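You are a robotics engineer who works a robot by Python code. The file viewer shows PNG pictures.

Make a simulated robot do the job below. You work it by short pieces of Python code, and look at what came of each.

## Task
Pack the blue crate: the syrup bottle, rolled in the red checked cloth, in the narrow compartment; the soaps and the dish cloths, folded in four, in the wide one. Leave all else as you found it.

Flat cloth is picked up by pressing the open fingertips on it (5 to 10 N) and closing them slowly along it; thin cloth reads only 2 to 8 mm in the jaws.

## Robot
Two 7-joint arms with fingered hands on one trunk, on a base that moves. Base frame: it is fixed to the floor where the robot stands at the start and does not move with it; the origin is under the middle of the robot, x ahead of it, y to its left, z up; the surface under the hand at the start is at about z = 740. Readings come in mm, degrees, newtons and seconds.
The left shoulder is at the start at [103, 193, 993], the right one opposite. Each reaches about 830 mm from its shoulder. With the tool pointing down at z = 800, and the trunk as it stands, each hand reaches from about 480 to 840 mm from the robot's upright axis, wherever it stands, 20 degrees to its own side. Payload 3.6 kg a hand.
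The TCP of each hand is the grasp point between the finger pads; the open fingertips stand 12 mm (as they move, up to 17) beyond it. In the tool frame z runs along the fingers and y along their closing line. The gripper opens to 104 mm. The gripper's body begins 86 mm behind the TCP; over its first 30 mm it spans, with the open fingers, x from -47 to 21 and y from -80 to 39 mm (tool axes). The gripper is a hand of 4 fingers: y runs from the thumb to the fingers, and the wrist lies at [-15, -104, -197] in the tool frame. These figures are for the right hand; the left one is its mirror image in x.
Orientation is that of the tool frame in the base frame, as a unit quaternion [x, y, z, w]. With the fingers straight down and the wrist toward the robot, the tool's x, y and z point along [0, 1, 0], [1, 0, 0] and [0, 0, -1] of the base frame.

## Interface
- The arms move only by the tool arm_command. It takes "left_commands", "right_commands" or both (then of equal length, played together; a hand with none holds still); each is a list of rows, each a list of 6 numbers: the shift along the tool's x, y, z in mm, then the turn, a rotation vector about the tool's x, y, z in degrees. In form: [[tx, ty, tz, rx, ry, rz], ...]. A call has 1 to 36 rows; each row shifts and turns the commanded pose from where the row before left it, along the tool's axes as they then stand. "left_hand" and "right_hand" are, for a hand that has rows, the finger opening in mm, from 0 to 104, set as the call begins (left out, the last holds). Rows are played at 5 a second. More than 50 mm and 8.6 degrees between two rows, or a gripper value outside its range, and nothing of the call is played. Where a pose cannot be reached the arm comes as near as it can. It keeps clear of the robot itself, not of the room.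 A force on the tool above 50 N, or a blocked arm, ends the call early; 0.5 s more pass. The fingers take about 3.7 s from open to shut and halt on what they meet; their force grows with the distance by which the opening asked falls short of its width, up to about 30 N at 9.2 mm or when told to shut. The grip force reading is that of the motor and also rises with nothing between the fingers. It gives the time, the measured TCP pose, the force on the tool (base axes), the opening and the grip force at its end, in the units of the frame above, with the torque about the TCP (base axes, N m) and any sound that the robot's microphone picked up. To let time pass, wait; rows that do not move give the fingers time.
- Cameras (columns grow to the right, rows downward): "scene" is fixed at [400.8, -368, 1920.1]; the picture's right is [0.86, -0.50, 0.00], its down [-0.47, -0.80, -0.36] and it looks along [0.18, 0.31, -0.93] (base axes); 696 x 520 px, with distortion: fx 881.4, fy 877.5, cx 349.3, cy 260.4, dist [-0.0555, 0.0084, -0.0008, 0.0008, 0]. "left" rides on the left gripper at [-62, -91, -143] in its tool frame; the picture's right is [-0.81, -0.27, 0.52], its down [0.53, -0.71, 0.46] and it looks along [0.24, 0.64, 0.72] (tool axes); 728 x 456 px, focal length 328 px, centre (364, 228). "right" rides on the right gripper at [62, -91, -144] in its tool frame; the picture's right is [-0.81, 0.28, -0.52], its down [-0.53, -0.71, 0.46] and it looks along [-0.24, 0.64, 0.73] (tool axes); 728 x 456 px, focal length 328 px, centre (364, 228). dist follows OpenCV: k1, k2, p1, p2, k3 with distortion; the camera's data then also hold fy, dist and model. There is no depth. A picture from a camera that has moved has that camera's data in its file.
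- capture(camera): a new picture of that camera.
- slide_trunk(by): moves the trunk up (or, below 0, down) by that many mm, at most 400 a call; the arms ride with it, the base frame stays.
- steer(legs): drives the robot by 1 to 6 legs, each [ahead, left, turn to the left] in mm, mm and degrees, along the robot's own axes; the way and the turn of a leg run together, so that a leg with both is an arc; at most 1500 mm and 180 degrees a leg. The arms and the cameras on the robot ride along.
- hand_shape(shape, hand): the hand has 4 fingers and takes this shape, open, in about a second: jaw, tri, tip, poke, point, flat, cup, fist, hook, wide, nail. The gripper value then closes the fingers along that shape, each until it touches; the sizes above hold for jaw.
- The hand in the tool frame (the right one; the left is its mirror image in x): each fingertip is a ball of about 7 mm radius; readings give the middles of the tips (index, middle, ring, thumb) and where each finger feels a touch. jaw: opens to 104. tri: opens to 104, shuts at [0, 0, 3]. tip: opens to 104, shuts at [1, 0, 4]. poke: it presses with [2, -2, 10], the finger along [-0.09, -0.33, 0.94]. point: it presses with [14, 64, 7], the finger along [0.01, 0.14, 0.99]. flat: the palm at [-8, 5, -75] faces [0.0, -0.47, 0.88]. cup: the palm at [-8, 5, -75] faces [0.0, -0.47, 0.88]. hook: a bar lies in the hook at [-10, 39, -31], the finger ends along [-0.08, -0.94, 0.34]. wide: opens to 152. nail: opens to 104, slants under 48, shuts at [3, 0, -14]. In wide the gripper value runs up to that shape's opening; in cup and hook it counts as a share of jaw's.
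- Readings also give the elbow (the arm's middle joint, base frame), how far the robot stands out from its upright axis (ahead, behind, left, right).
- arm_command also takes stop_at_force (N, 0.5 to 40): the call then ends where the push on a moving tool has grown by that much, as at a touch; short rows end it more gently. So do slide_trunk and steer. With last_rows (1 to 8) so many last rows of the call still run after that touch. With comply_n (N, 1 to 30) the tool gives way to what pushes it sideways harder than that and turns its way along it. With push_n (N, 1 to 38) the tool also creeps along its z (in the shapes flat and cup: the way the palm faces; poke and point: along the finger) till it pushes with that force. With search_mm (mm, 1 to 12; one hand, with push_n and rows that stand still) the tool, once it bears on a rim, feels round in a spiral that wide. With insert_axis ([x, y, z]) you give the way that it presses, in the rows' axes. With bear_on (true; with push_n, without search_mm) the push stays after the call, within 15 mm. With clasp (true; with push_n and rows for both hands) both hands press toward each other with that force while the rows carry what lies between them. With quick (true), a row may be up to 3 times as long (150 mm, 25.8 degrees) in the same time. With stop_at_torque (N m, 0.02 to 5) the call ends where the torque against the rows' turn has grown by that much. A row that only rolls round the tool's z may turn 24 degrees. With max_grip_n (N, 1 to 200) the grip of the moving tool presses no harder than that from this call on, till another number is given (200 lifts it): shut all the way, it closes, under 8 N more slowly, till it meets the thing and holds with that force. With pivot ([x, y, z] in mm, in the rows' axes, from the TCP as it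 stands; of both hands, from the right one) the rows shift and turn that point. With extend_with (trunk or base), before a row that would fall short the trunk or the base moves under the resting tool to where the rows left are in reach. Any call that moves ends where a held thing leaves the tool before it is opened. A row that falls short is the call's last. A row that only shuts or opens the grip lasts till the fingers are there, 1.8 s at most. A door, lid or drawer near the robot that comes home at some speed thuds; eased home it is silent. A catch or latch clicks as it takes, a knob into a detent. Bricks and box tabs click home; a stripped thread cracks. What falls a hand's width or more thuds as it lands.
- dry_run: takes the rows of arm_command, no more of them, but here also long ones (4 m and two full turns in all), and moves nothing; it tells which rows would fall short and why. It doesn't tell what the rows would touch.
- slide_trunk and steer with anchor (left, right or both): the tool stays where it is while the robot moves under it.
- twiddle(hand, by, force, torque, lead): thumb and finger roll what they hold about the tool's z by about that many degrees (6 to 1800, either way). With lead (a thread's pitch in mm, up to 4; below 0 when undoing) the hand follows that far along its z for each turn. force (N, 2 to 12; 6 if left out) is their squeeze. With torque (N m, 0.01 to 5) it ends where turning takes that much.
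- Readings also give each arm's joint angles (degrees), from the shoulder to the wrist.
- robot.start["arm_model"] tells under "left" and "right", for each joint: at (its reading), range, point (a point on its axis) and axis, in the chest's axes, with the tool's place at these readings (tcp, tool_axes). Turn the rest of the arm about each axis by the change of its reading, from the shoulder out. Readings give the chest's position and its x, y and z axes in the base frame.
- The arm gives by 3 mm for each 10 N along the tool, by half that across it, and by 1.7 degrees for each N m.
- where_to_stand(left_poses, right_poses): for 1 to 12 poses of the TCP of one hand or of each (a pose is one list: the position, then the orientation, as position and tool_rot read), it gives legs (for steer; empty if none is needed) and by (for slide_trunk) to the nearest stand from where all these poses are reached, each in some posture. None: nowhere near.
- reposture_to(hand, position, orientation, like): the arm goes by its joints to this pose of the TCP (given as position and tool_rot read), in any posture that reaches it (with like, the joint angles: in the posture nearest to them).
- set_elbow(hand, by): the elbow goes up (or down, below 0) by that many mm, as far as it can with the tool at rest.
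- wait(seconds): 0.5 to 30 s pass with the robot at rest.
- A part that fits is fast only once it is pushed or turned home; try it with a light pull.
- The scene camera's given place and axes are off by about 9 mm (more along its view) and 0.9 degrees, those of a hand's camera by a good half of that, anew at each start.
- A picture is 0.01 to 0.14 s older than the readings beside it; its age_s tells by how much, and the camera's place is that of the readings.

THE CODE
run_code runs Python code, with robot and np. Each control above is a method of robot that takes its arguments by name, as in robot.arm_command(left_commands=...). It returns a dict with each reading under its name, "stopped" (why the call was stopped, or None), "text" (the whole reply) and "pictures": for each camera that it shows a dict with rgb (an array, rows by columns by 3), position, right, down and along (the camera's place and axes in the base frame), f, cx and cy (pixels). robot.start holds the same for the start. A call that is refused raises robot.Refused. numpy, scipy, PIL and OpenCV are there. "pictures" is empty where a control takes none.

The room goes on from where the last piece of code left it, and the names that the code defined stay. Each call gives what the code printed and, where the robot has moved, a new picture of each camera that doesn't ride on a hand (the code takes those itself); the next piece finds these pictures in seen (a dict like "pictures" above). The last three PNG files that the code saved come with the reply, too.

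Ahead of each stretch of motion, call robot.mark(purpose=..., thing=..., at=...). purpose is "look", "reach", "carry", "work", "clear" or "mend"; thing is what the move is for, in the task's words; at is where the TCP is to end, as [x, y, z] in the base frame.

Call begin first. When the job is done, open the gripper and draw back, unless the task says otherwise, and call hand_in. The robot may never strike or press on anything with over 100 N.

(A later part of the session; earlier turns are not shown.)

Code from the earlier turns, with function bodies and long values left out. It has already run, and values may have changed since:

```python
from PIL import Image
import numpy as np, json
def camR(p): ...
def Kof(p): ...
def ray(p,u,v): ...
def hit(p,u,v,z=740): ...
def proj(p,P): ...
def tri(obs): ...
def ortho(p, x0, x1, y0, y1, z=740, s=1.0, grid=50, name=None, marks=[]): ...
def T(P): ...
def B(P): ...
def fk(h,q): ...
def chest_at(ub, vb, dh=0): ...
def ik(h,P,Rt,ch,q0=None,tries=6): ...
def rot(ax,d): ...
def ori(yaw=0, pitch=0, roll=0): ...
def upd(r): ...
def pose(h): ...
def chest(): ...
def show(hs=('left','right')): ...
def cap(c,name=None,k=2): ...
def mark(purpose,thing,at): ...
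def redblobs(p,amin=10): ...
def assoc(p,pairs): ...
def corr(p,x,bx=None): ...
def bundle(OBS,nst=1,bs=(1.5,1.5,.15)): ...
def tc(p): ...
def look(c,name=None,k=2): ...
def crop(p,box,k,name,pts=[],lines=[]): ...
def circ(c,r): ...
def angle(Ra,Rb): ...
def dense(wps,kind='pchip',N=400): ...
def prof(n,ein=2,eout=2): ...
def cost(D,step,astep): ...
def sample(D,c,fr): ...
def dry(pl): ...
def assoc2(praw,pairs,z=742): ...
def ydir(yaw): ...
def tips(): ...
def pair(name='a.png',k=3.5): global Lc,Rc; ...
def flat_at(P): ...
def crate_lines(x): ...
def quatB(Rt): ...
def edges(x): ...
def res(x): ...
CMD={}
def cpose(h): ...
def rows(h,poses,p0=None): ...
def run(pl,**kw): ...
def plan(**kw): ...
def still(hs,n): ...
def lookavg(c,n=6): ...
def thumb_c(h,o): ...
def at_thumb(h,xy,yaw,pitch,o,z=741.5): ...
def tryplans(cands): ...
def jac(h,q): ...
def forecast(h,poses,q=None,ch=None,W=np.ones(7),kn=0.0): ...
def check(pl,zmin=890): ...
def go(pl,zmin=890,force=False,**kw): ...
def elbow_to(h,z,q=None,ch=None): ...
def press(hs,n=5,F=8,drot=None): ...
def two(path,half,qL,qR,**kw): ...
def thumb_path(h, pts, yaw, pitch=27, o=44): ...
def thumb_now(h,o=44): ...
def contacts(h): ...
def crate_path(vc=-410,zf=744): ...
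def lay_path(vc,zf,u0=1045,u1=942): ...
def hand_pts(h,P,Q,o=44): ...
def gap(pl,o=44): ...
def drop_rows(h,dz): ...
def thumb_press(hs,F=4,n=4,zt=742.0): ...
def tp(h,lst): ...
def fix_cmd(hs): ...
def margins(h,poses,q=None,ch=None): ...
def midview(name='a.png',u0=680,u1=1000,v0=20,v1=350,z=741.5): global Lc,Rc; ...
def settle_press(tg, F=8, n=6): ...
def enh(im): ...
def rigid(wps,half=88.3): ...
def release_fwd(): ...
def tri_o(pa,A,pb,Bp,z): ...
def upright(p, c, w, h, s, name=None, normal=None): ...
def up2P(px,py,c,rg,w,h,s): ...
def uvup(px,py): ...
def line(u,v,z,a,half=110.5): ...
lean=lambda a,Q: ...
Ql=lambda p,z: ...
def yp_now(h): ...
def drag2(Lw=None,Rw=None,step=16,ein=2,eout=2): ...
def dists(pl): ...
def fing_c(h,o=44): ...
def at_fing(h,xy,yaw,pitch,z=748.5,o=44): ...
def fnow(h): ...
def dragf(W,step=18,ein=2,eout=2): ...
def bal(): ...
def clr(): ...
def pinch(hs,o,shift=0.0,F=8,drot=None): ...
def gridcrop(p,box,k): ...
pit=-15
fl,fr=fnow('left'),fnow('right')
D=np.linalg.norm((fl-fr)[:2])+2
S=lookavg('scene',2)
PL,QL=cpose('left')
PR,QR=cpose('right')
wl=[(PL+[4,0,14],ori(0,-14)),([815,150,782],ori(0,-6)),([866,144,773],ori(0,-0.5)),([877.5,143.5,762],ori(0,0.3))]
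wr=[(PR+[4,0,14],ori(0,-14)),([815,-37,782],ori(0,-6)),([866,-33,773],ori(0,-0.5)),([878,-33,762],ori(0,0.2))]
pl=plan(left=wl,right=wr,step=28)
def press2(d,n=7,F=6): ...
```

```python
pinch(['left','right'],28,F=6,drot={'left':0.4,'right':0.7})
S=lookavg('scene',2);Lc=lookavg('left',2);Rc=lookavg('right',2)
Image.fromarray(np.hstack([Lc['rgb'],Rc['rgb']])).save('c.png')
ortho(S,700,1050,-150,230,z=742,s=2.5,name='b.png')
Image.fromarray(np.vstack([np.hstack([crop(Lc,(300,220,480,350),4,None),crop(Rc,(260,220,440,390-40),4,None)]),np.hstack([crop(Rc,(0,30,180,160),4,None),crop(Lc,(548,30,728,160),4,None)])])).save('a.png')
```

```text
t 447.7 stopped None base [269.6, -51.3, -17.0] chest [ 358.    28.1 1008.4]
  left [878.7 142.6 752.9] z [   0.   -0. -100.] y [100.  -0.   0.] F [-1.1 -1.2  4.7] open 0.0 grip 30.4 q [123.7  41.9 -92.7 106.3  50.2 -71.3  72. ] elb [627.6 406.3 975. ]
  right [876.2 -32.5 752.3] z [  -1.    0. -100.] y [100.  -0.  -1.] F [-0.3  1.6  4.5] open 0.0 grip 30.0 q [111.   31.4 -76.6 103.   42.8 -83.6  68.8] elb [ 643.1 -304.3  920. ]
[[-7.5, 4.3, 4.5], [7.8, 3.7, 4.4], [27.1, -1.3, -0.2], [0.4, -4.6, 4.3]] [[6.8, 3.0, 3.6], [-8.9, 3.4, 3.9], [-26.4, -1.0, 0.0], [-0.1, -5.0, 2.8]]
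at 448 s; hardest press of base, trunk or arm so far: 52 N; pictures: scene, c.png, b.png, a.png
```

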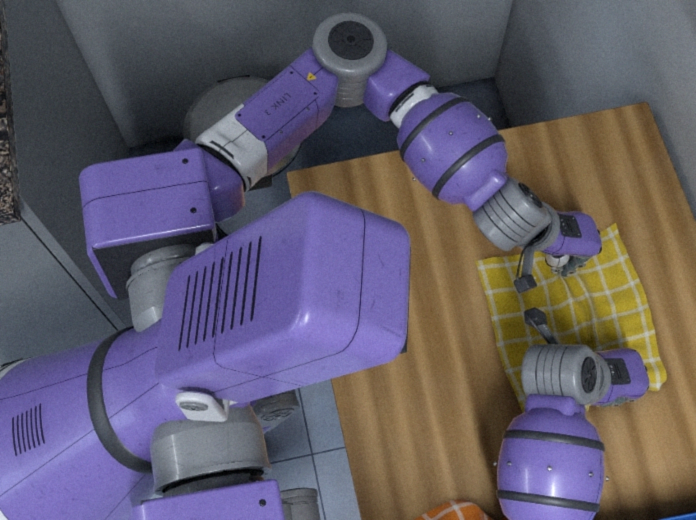

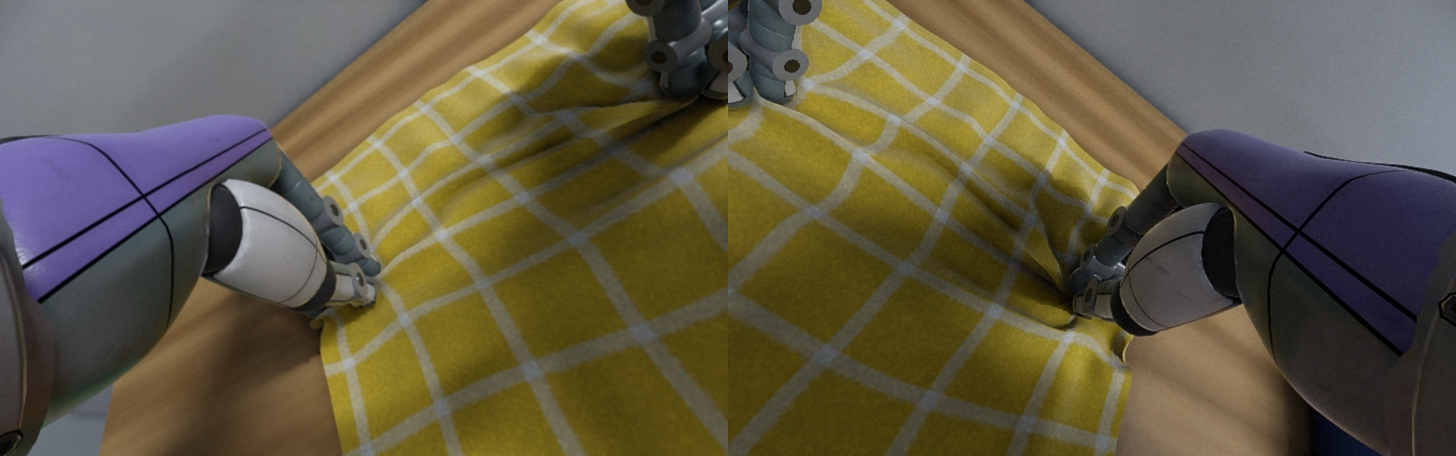

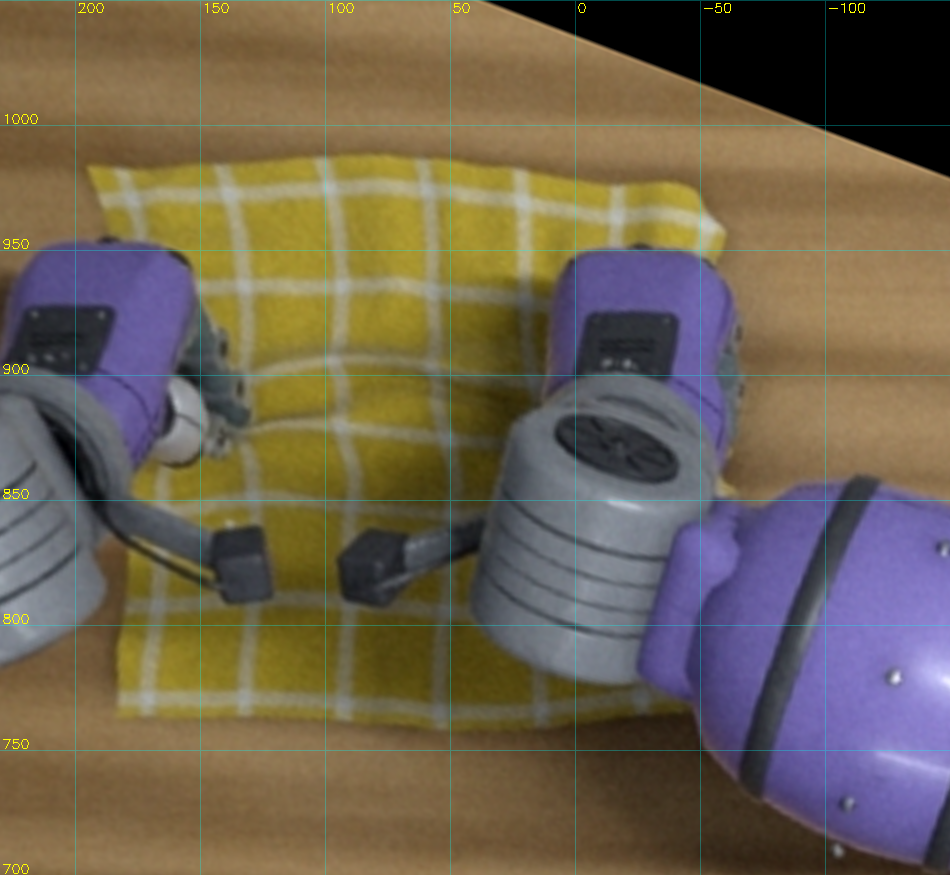

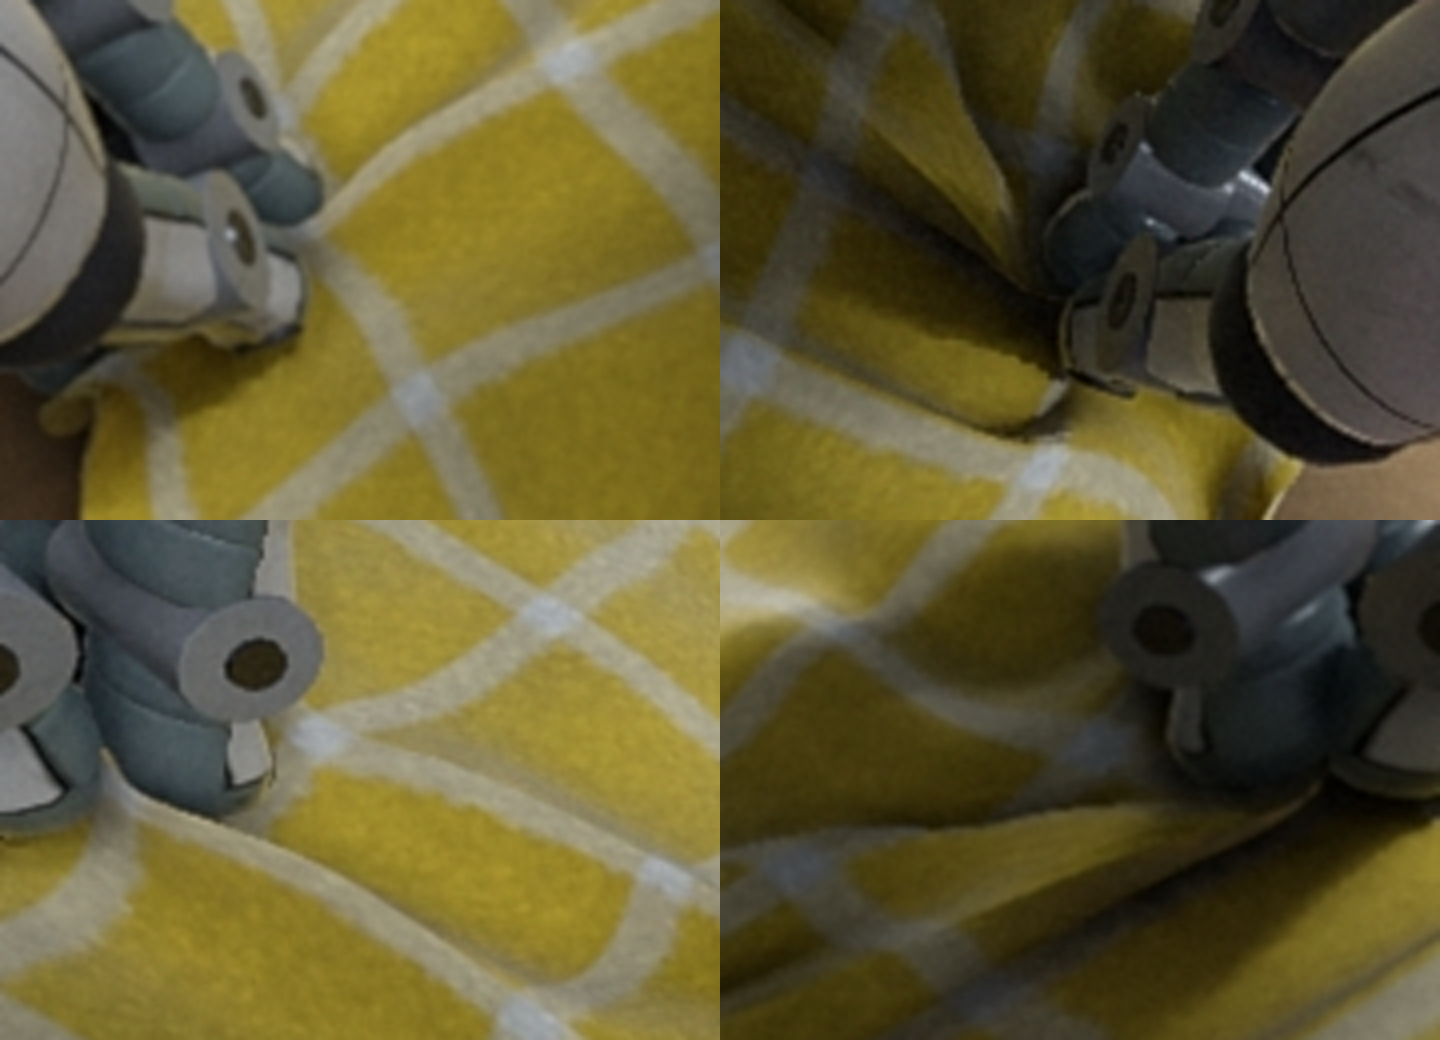

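```python
fix_cmd(['left','right'])
seq=rigid([(877,55,765,0,0),(876,55,781,0,0)],87.2)
pl=plan(**seq,step=10); print(len(pl['left']))
go(pl,zmin=860)
S=lookavg('scene',2);Lc=lookavg('left',2);Rc=lookavg('right',2)
Image.fromarray(np.hstack([Lc['rgb'],Rc['rgb']])).save('c.png')
ortho(S,700,1050,-150,230,z=742,s=2.5,name='b.png')
Image.fromarray(np.vstack([np.hstack([crop(Lc,(300,220,480,350),4,None),crop(Rc,(260,220,440,390-40),4,None)]),np.hstack([crop(Rc,(0,30,180,160),4,None),crop(Lc,(548,30,728,160),4,None)])])).save('a.png')
```

```text
6
>> left joints allow a turn about the tool's z of: [150.0, -150.0] | right joints allow a turn about the tool's z of: [120.0, -140.0] | hardest press of base, trunk or arm so far: 52 N | stops so far: 1
t 449.5 stopped None base [269.6, -51.3, -17.0] chest [ 358.8   28.1 1008.4]
  left [876.1 142.6 779.5] z [  -0.   -0. -100.] y [100.  -0.  -0.] F [-0.1 -1.8 -0.4] open 0.0 grip 30.0 q [125.9  42.3 -90.7 107.5  53.3 -74.3  70.8] elb [627.1 408.2 986. ]
  right [876.3 -33.1 780.3] z [  -0.   -1. -100.] y [100.   0.  -0.] F [-0.4  1.7  0. ] open 0.0 grip 29.6 q [113.5  31.2 -74.7 103.8  45.1 -86.6  67.3] elb [ 647.2 -304.1  932. ]
   forecast left [126.5  42.3 -91.2 107.5  53.4 -74.1  71.2] [626.4 407.4 988.4]
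   forecast right [113.7  31.3 -75.1 103.9  45.3 -86.1  67.9] [ 646.1 -304.3  933.7]
at 449 s; hardest press of base, trunk or arm so far: 52 N; pictures: scene, c.png, b.png, a.png
```

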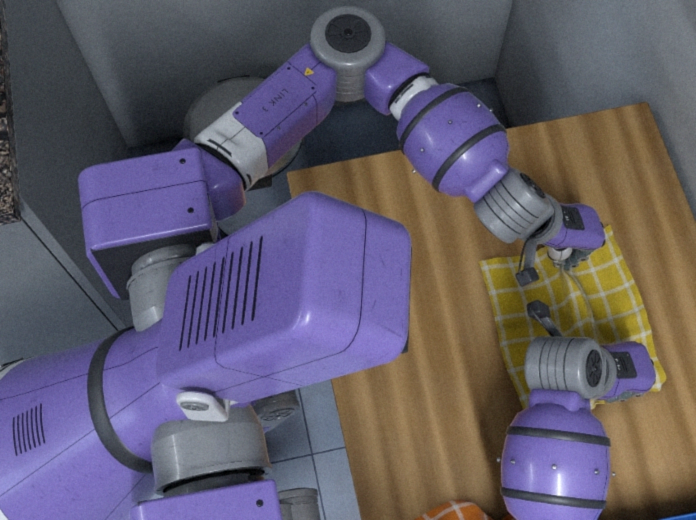

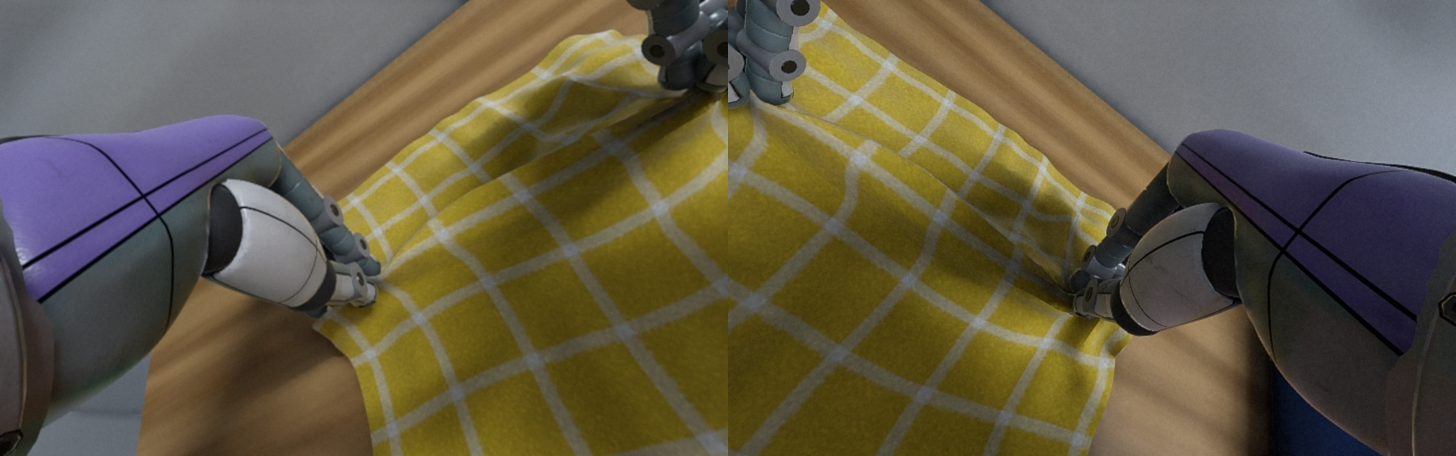

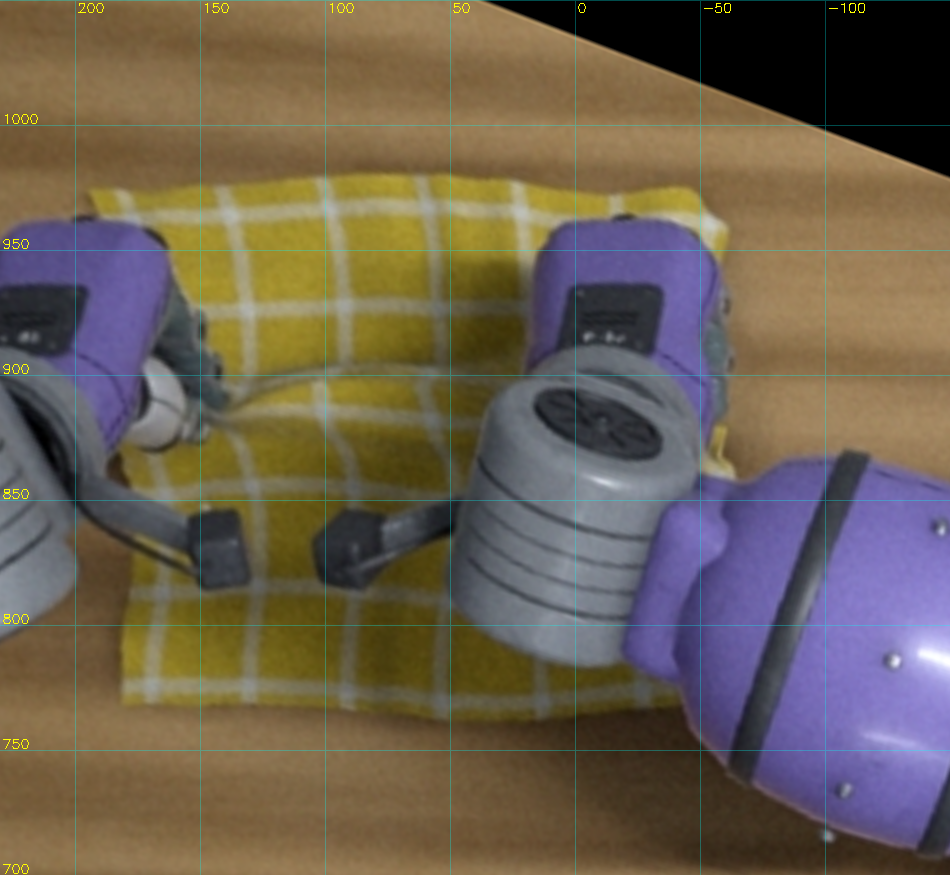

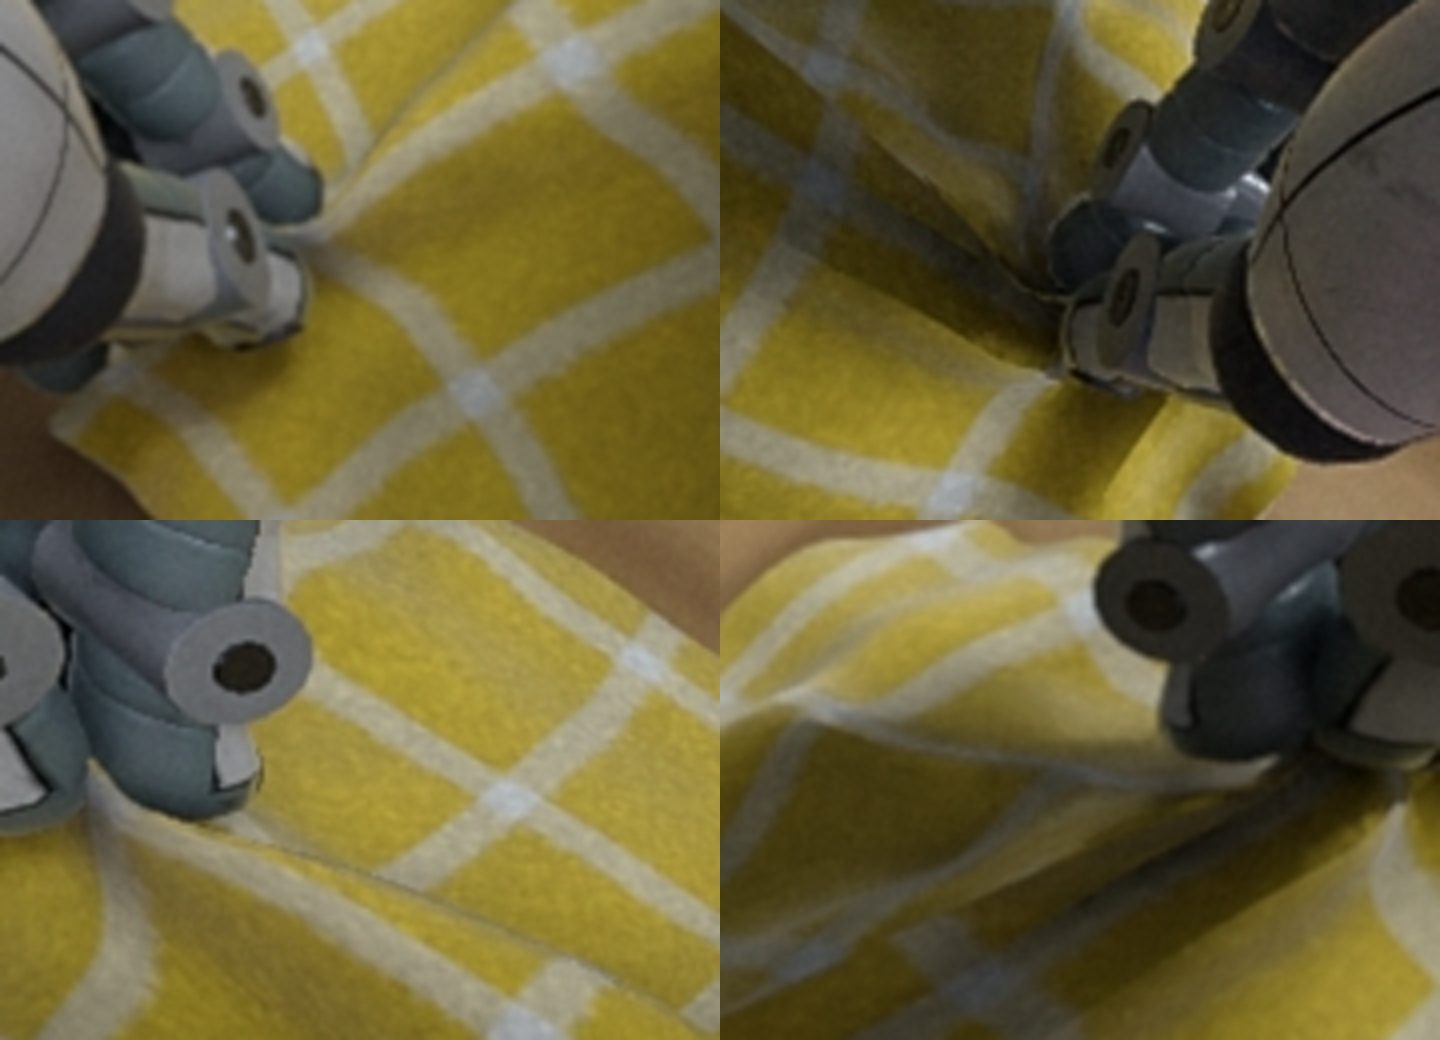

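```python
seq=rigid([(870,55,820,0,0),(855,55,880,0,0)],85.8)
pl=plan(**seq,step=22); print(len(pl['left']))
go(pl,zmin=860)
S=lookavg('scene',2);Lc=lookavg('left',2);Rc=lookavg('right',2)
Image.fromarray(np.hstack([Lc['rgb'],Rc['rgb']])).save('c.png')
crop(S,(440,200,696,460),3,'a.png');
```

```text
7
>> left joints allow a turn about the tool's z of: [150.0, -140.0] | right joints allow a turn about the tool's z of: [130.0, -140.0] | hardest press of base, trunk or arm so far: 52 N | stops so far: 1
t 451.3 stopped None base [269.5, -51.3, -17.0] chest [ 359.1   28.1 1006.9]
  left [855.6 140.8 878.8] z [  -0.    0. -100.] y [100.  -0.  -0.] F [-0.2 -0.7 -0.3] open 0.0 grip 30.0 q [136.2  43.  -84.7 110.6  65.2 -84.   68. ] elb [ 622.1  410.8 1032. ]
  right [855.2 -31.7 879.4] z [  -0.   -1. -100.] y [100.   0.  -0.] F [-0.4  0.7 -0.1] open 0.0 grip 30.4 q [123.1  30.4 -68.4 106.9  55.4 -97.5  66.5] elb [ 655.5 -300.5  980. ]
   forecast left [136.1  43.1 -84.7 110.8  64.9 -84.   68.4] [ 621.7  411.1 1032.9]
   forecast right [122.9  30.5 -68.4 107.1  55.2 -97.2  67. ] [ 654.9 -301.4  980.8]
at 452 s; hardest press of base, trunk or arm so far: 52 N; pictures: scene, c.png, a.png
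```

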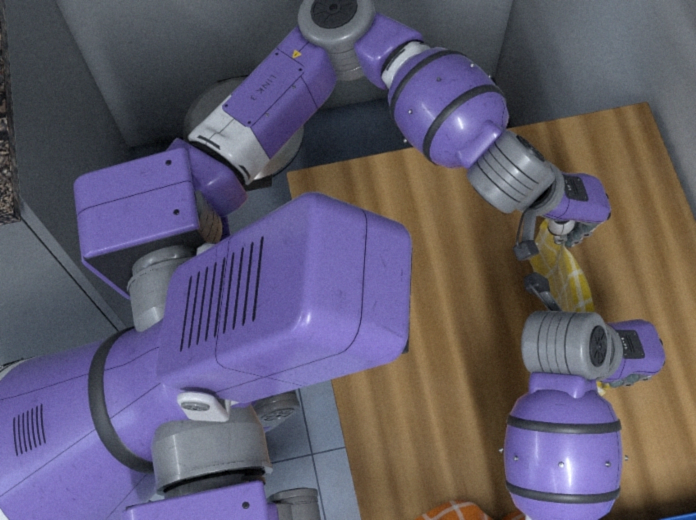

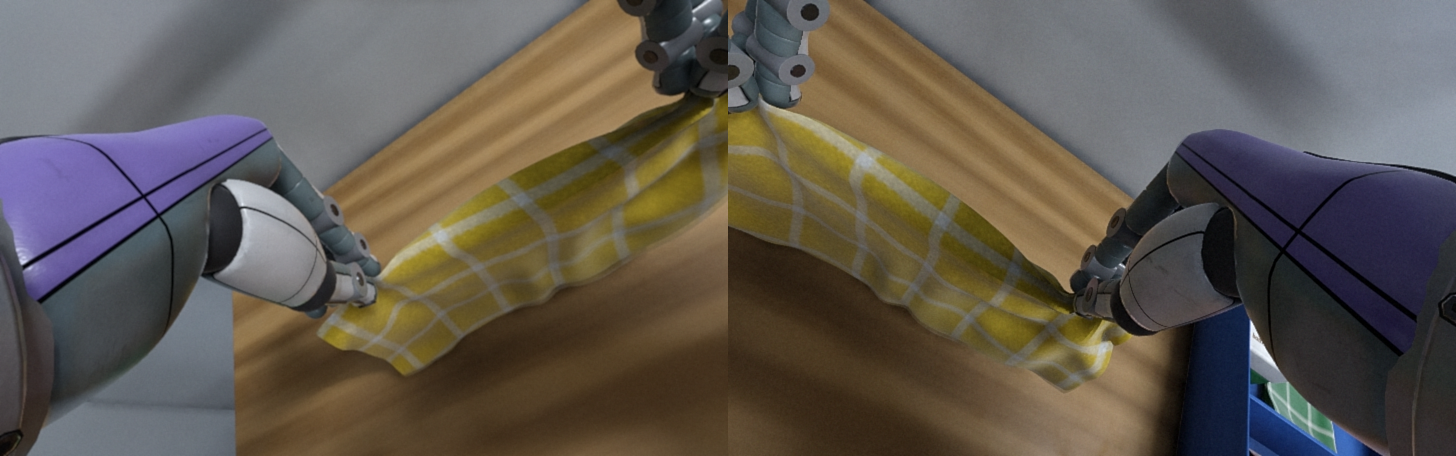

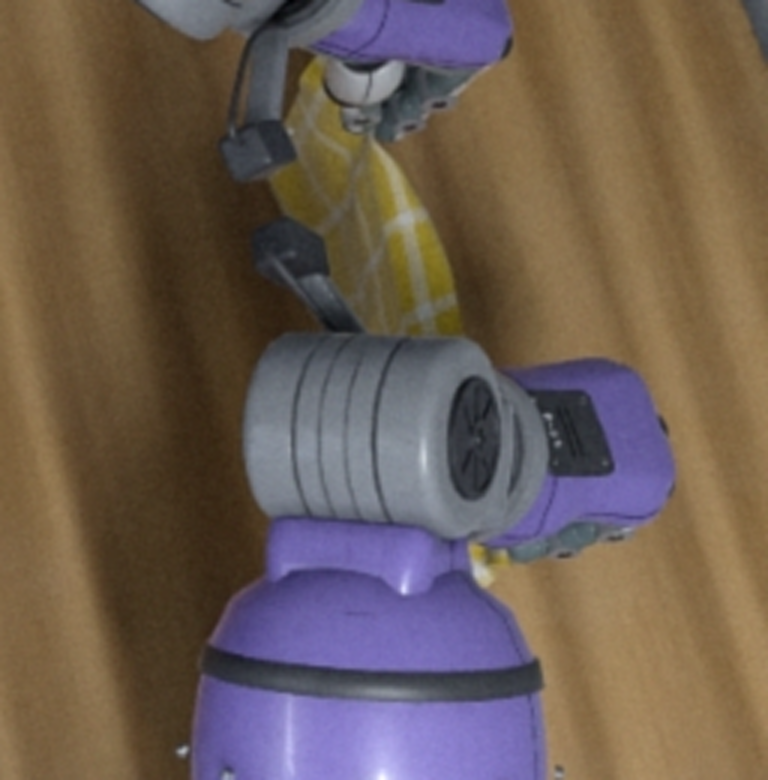

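```python
u=852
seq=rigid([(u+13,55,866,0,-7),(u+45,55,833,0,-13),(u+88,55,789,0,-20),(u+118,55,765,0,-25),(u+138,55,759,0,-25)],85.3)
pl=plan(**seq,step=24); print(len(pl['left']))
mark('work','yellow dish cloth',pl['right'][-1][0])
go(pl,zmin=860)
S=lookavg('scene',2);Lc=lookavg('left',2);Rc=lookavg('right',2)
Image.fromarray(np.hstack([Lc['rgb'],Rc['rgb']])).save('c.png')
midview('a.png',780,1050,-110,220)
```

```text
10
Traceback (most recent call last):
  File "code202", line 5, in <module>
    go(pl,zmin=860)
    ~~^^^^^^^^^^^^^
  File "code62", line 12, in go
    info={} if force else check(pl,zmin)
                          ~~~~~^^^^^^^^^
  File "code62", line 9, in check
    raise RuntimeError(f'{h} forecast: margins {mg} elbow zmin {E[:,2].min():.0f} j2max {Qs[:,1].max():.0f} end {F[-1]}')
RuntimeError: left forecast: margins [ 33.9  17.3  59.9  -1.7  80.5  30.5 105.5] elbow zmin 986 j2max 42 end (array([126.9,  -5.7, -85.1,   0.3,  83.5, -76.9,   6.5]), array([683. , 158.8, 989.8]), array([972.4, 155.9, 980.8]))
at 452 s; hardest press of base, trunk or arm so far: 52 N; pictures: none, as the robot has not moved
```

```python
for u,pm in [(830,-20),(825,-22),(835,-15),(815,-25)]:
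    seq=rigid([(u+4,55,872,0,-3),(u+13,55,862,0,pm*.3),(u+45,55,833,0,pm*.55),(u+88,55,789,0,pm*.8),(u+118,55,765,0,pm),(u+138,55,759,0,pm)],85.3)
    pl=plan(**seq,step=24)
    ext={h:pl[h]+[(pl[h][-1][0]+[30,0,14],ori(0,pm+3))] for h in pl}
    print(u,pm,[(forecast(h,ext[h])[-2][0][3],forecast(h,ext[h])[-1][0][3]) for h in pl])
```

```text
830 -20 [(np.float64(51.75785251169368), np.float64(40.20000685656801)), (np.float64(45.28340188193604), np.float64(30.579493285509987))]
825 -22 [(np.float64(50.25550867832881), np.float64(38.11509077329711)), (np.float64(43.5196823724191), np.float64(27.387498513408513))]
835 -15 [(np.float64(58.82156485517294), np.float64(49.294844956665344)), (np.float64(53.28402847691202), np.float64(42.38432603702355))]
815 -25 [(np.float64(49.325279222463905), np.float64(36.798525119036974)), (np.float64(42.411165711970305), np.float64(25.087647709908794))]
at 452 s; hardest press of base, trunk or arm so far: 52 N; pictures: none, as the robot has not moved
```

```python
u,pm=830,-20
seq=rigid([(u+8,55,877,0,-2),(u+13,55,862,0,pm*.3),(u+45,55,831,0,pm*.55),(u+88,55,788,0,pm*.8),(u+118,55,765,0,pm),(u+138,55,758,0,pm)],85.3)
pl=plan(**seq,step=22); print(len(pl['left']))
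mark('work','yellow dish cloth',pl['right'][-1][0])
go(pl,zmin=860)
S=lookavg('scene',2);Lc=lookavg('left',2);Rc=lookavg('right',2)
Image.fromarray(np.hstack([Lc['rgb'],Rc['rgb']])).save('c.png')
ortho(S,750,1050,-150,230,z=744,s=2.5,name='b.png');
```

```text
12
>> left joints allow a turn about the tool's z of: [40.0, -40.0] | right joints allow a turn about the tool's z of: [30.0, -40.0] | hardest press of base, trunk or arm so far: 52 N | stops so far: 1
t 455.1 stopped None base [269.6, -51.3, -17.0] chest [ 358.8   28.1 1007.7]
  left [967.3 141.9 757. ] z [-35.   0. -94.] y [ 94.   0. -35.] F [-0.1 -1.9  0. ] open 0.0 grip 30.0 q [124.8  18.3 -86.1  51.3  76.1 -76.5  34.5] elb [681.  289.8 979. ]
  right [967.3 -31.  757.2] z [-35.  -0. -94.] y [ 94.   0. -35.] F [-1.1  1.1  0.2] open 0.0 grip 30.4 q [119.5   7.9 -71.   44.5  61.8 -82.3  33.9] elb [ 684.1 -181.9  958. ]
   forecast left [125.6  18.5 -87.5  51.7  77.4 -75.6  34.8] [681.2 290.1 981.8]
   forecast right [119.9   8.4 -71.9  45.3  62.6 -81.9  34.5] [ 684.3 -184.4  958.2]
at 455 s; hardest press of base, trunk or arm so far: 52 N; pictures: scene, c.png, b.png
```

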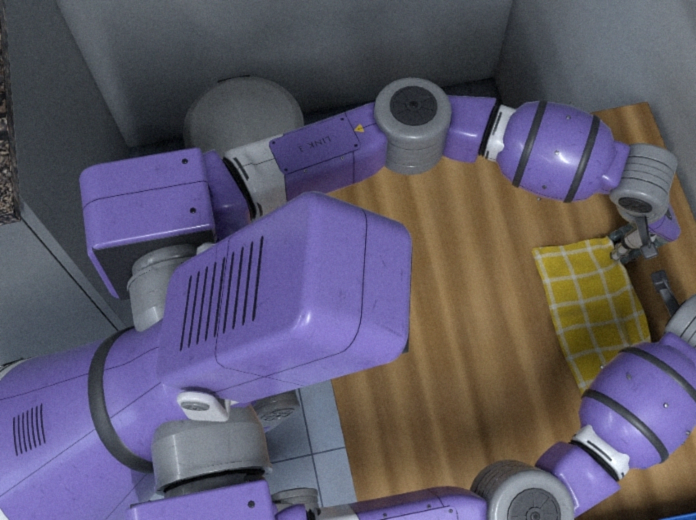

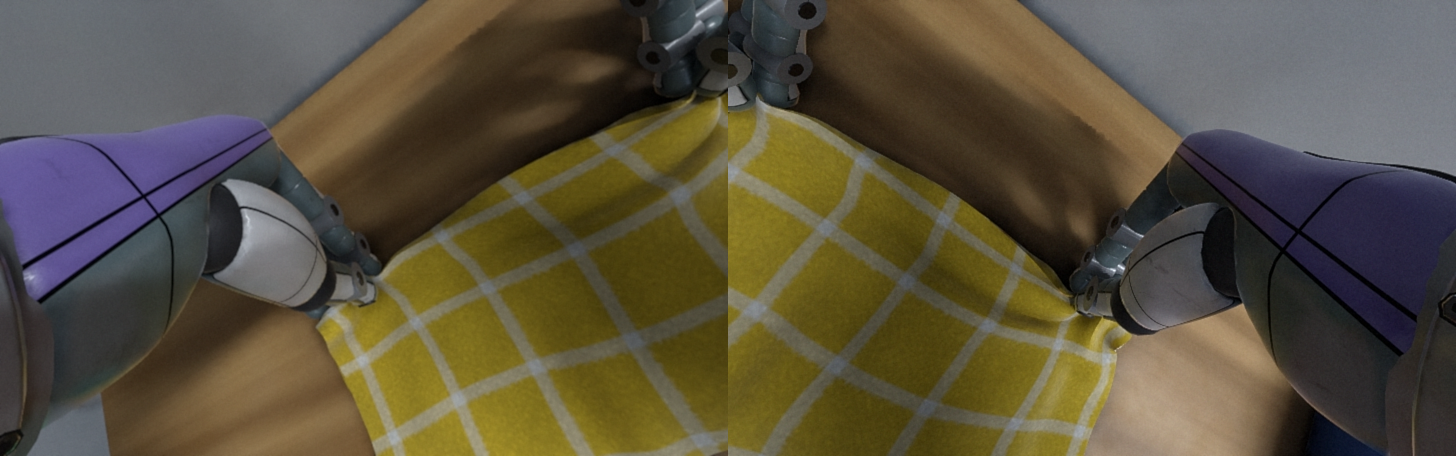

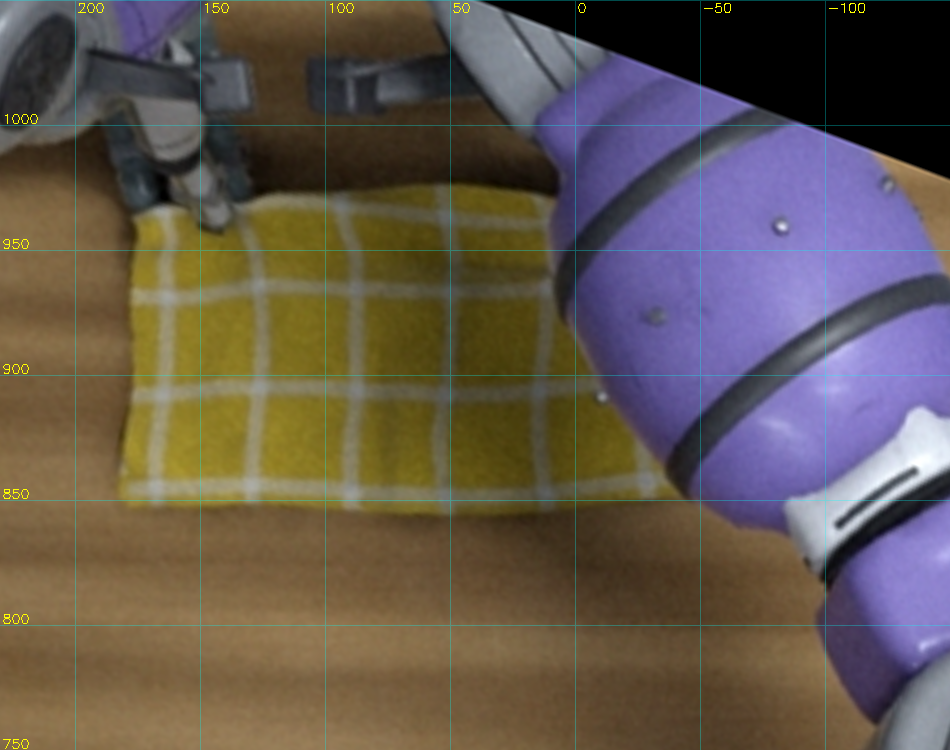

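```python
pl=rigid([(968,55,758,0,-20),(968,55,758,0,-20)],82.8)
go(pl,zmin=860)
def release_fwd(pm=-20):
    CMD.clear(); w={}
    for h,s in (('left',1),('right',-1)):
        P,Q=pose(h)
        w[h]=[(P+[12,0,5],ori(0,pm)),(P+[28,0,15],ori(0,pm+3)),(P+[38,3*s,47],ori(-4*s,pm+10))]
    return plan(**w,n=9,ein=4)
pl=release_fwd()
mark('clear','yellow dish cloth',pl['right'][-1][0])
go(pl,zmin=860,lh=30,rh=30)
S=lookavg('scene',2);Lc=lookavg('left',2);Rc=lookavg('right',2)
Image.fromarray(np.hstack([Lc['rgb'],Rc['rgb']])).save('c.png')
ortho(S,750,1050,-150,230,z=744,s=2.5,name='b.png');
```

```text
>> left joints allow a turn about the tool's z of: [40.0, -40.0] | right joints allow a turn about the tool's z of: [30.0, -40.0] | hardest press of base, trunk or arm so far: 52 N | stops so far: 1
t 455.7 stopped None base [269.6, -51.3, -17.0] chest [ 358.9   28.1 1007.7]
  left [967.8 139.8 756.3] z [-35.   1. -94.] y [ 94.   0. -35.] F [ 0.2 -0.6  0.1] open 0.0 grip 30.1 q [124.7  17.9 -86.1  51.   76.  -76.4  34.6] elb [681.9 286.9 979. ]
  right [968.  -29.3 756.9] z [-35.  -1. -94.] y [ 94.  -0. -35.] F [-0.6  0.   0.3] open 0.0 grip 29.9 q [119.6   7.5 -71.1  43.9  61.7 -82.2  33.8] elb [ 684.5 -179.7  958. ]
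   forecast left [124.8  18.  -86.   51.4  76.1 -76.2  34.7] [681.3 287.8 979.5]
   forecast right [119.5   7.8 -71.   44.7  61.7 -82.   34.3] [ 684.  -181.3  957.6]
>> left joints allow a turn about the tool's z of: [40.0, -50.0] | right joints allow a turn about the tool's z of: [30.0, -30.0] | hardest press of base, trunk or arm so far: 52 N | stops so far: 1
t 458.0 stopped None base [269.5, -51.3, -17.0] chest [ 358.9   28.1 1007.8]
  left [1005.4  142.6  803.5] z [-17.   1. -99.] y [ 98.  -7. -17.] F [-0.   0.1 -0.7] open 31.4 grip 0.1 q [128.8  19.3 -86.7  51.9  74.9 -69.4  31.1] elb [ 680.5  294.9 1001. ]
  right [1006.2  -31.9  803.8] z [-17.  -1. -98.] y [ 98.   7. -17.] F [-0.6 -0.2  0. ] open 30.6 grip 0.0 q [122.8   8.6 -69.7  44.9  58.9 -76.1  29.8] elb [ 685.3 -185.8  976. ]
   forecast left [128.2  19.  -85.1  51.4  73.6 -70.3  30.5] [680.6 292.9 997.8]
   forecast right [123.1   8.8 -70.6  45.1  59.7 -75.9  30.2] [ 685.5 -187.1  977.4]
at 458 s; hardest press of base, trunk or arm so far: 52 N; pictures: scene, c.png, b.png
```

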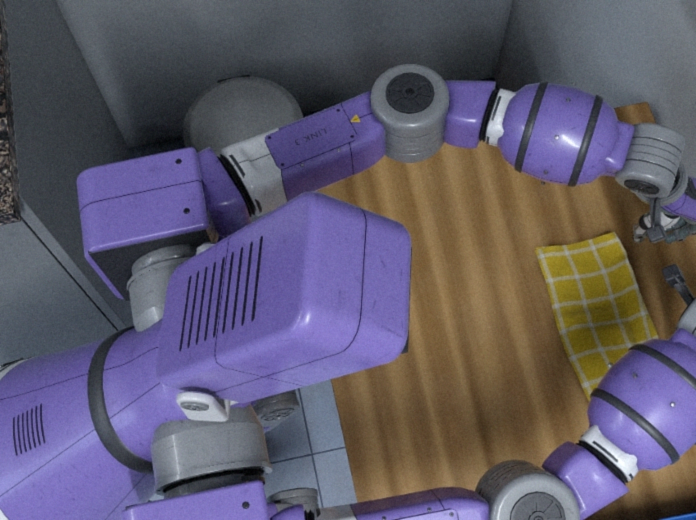

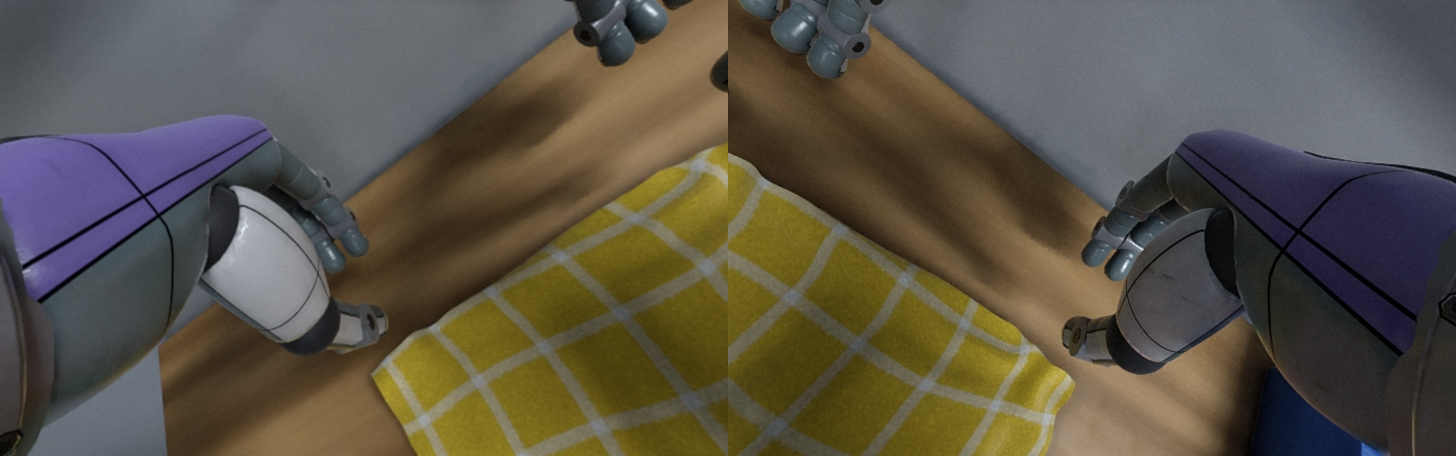

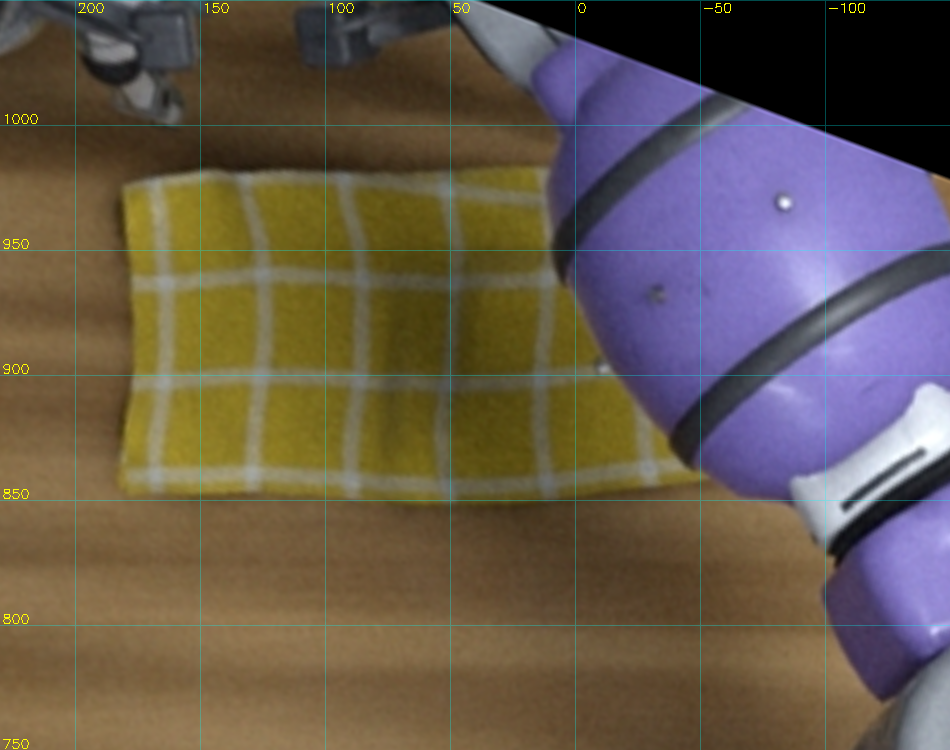

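```python
wl=[([975,190,830],ori(-25,-3)),([900,245,845],ori(-58,8)),([855,255,845],ori(-75,12))]
wr=[([975,-25,825],ori(25,-6)),([930,20,810],ori(65,-1)),([913,50,782],ori(88,0)),([912,53.5,768],ori(90,0))]
pl=plan(left=wl,right=wr,step=35,astep=7.5); print(len(pl['left']),gap(pl))
print(check(pl,860))
mark('reach','yellow dish cloth',pl['right'][-1][0])
go(pl,zmin=860,lh=44,rh=40)
S=lookavg('scene',2);Lc=lookavg('left',2);Rc=lookavg('right',2)
Image.fromarray(np.hstack([Lc['rgb'],Rc['rgb']])).save('c.png')
c=contacts('right'); m=((c[0]+c[1])/2+c[3])/2; print(m)
Image.fromarray(np.hstack([ortho(Lc,810,1020,-110,220,z=745,s=2.5,marks=c+[m]),ortho(Rc,810,1020,-110,220,z=745,s=2.5,marks=c+[m])])).save('a.png')
```

```text
14 [71, 91, 123, 156, 154, 152, 148, 145, 142, 139, 135, 134, 136, 140]
{'left': (array([114.3,  59. , -65.5,  82.4, 120.9, -72.1, -56.1]), array([558.2, 473.3, 963.3]), array([ 832.5,  397.2, 1016.2])), 'right': (array([113.1,   9.7, -61. ,  51.4,  91.8, -78.6, -55.4]), array([ 678.1, -193.8,  928.1]), array([927.1, -51. , 965.3]))}
>> left joints allow a turn about the tool's z of: [110.0, -220.0] | right joints allow a turn about the tool's z of: [170.0, -20.0] | hardest press of base, trunk or arm so far: 52 N | stops so far: 1
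t 461.4 stopped None base [269.5, -51.3, -17.0] chest [ 359.1   28.1 1006.9]
  left [854.8 254.6 844.8] z [  5. -20. -98.] y [ 25. -94.  21.] F [-0.   0.4 -0.7] open 43.3 grip 0.1 q [113.3  58.7 -63.7  82.5 120.  -72.7 -55.5] elb [559.1 473.1 960. ]
  right [912.   54.2 767.8] z [   0.    0. -100.] y [ -0. 100.   0.] F [-0.5 -0.1 -0.1] open 38.6 grip 0.1 q [113.8  10.  -62.6  51.5  93.4 -77.8 -55.6] elb [ 678.7 -195.2  930. ]
   forecast left [114.3  59.  -65.5  82.4 120.9 -72.1 -56.1] [558.2 473.3 963.3]
   forecast right [113.1   9.7 -61.   51.4  91.8 -78.6 -55.4] [ 678.1 -193.8  928.1]
[913.3  53.5 764.5]
at 461 s; hardest press of base, trunk or arm so far: 52 N; pictures: scene, c.png, a.png
```

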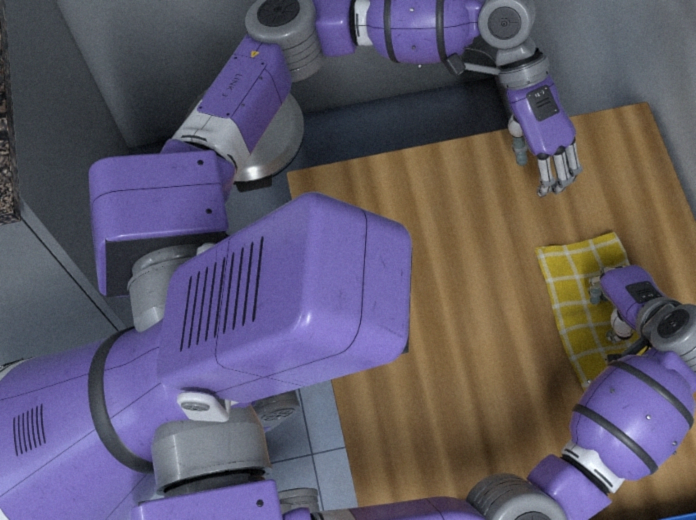

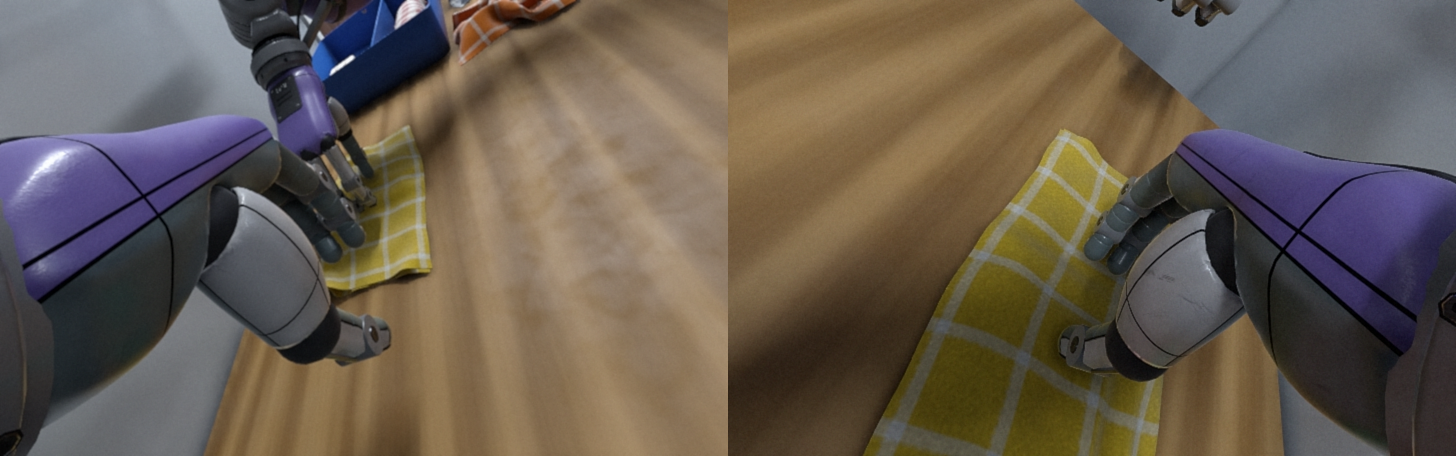

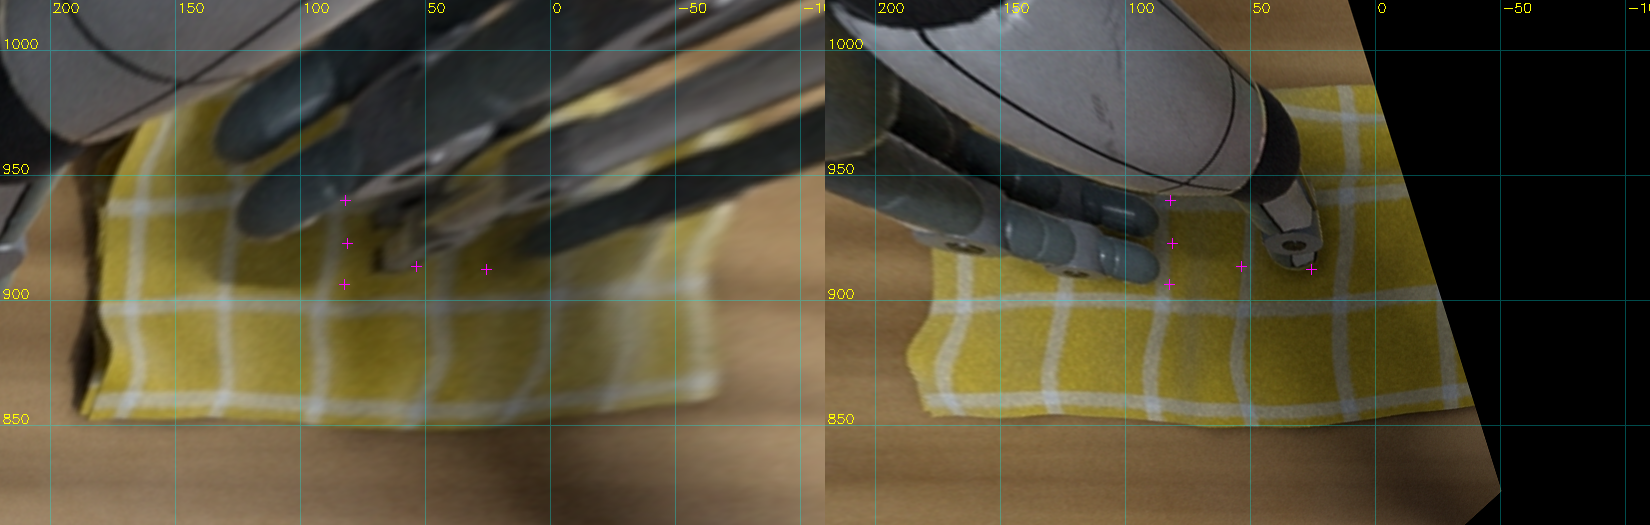

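```python
mark('work','yellow dish cloth',[912,54,753])
press2({'right':[0,0,2,0.2]},n=8,F=8);
```

```text
t 463.2 stopped None base [269.6, -51.3, -17.0] chest [ 358.6   28.1 1006.9]
  right [912.   54.2 752.7] z [   1.    0. -100.] y [ -0. 100.   0.] F [-0.3 -0.7  7.5] open 40.3 grip 0.0 q [112.3   9.9 -62.6  51.1  92.6 -76.6 -56.6] elb [ 677.4 -194.4  922. ]
[[-5.7, 29.2, 3.7], [10.9, 29.1, 3.0], [28.2, 29.5, -0.1], [-0.2, -30.5, 3.3]] [[5.9, 27.8, 4.2], [-10.7, 26.6, 3.5], [-27.8, 27.4, 0.2], [-0.2, -28.7, 2.7]]
left centre of push along y: -172.5 Fz 0.7 None 43.3
right centre of push along y: -6.5 Fz -7.5 None 40.3
at 463 s; hardest press of base, trunk or arm so far: 52 N; pictures: scene
```

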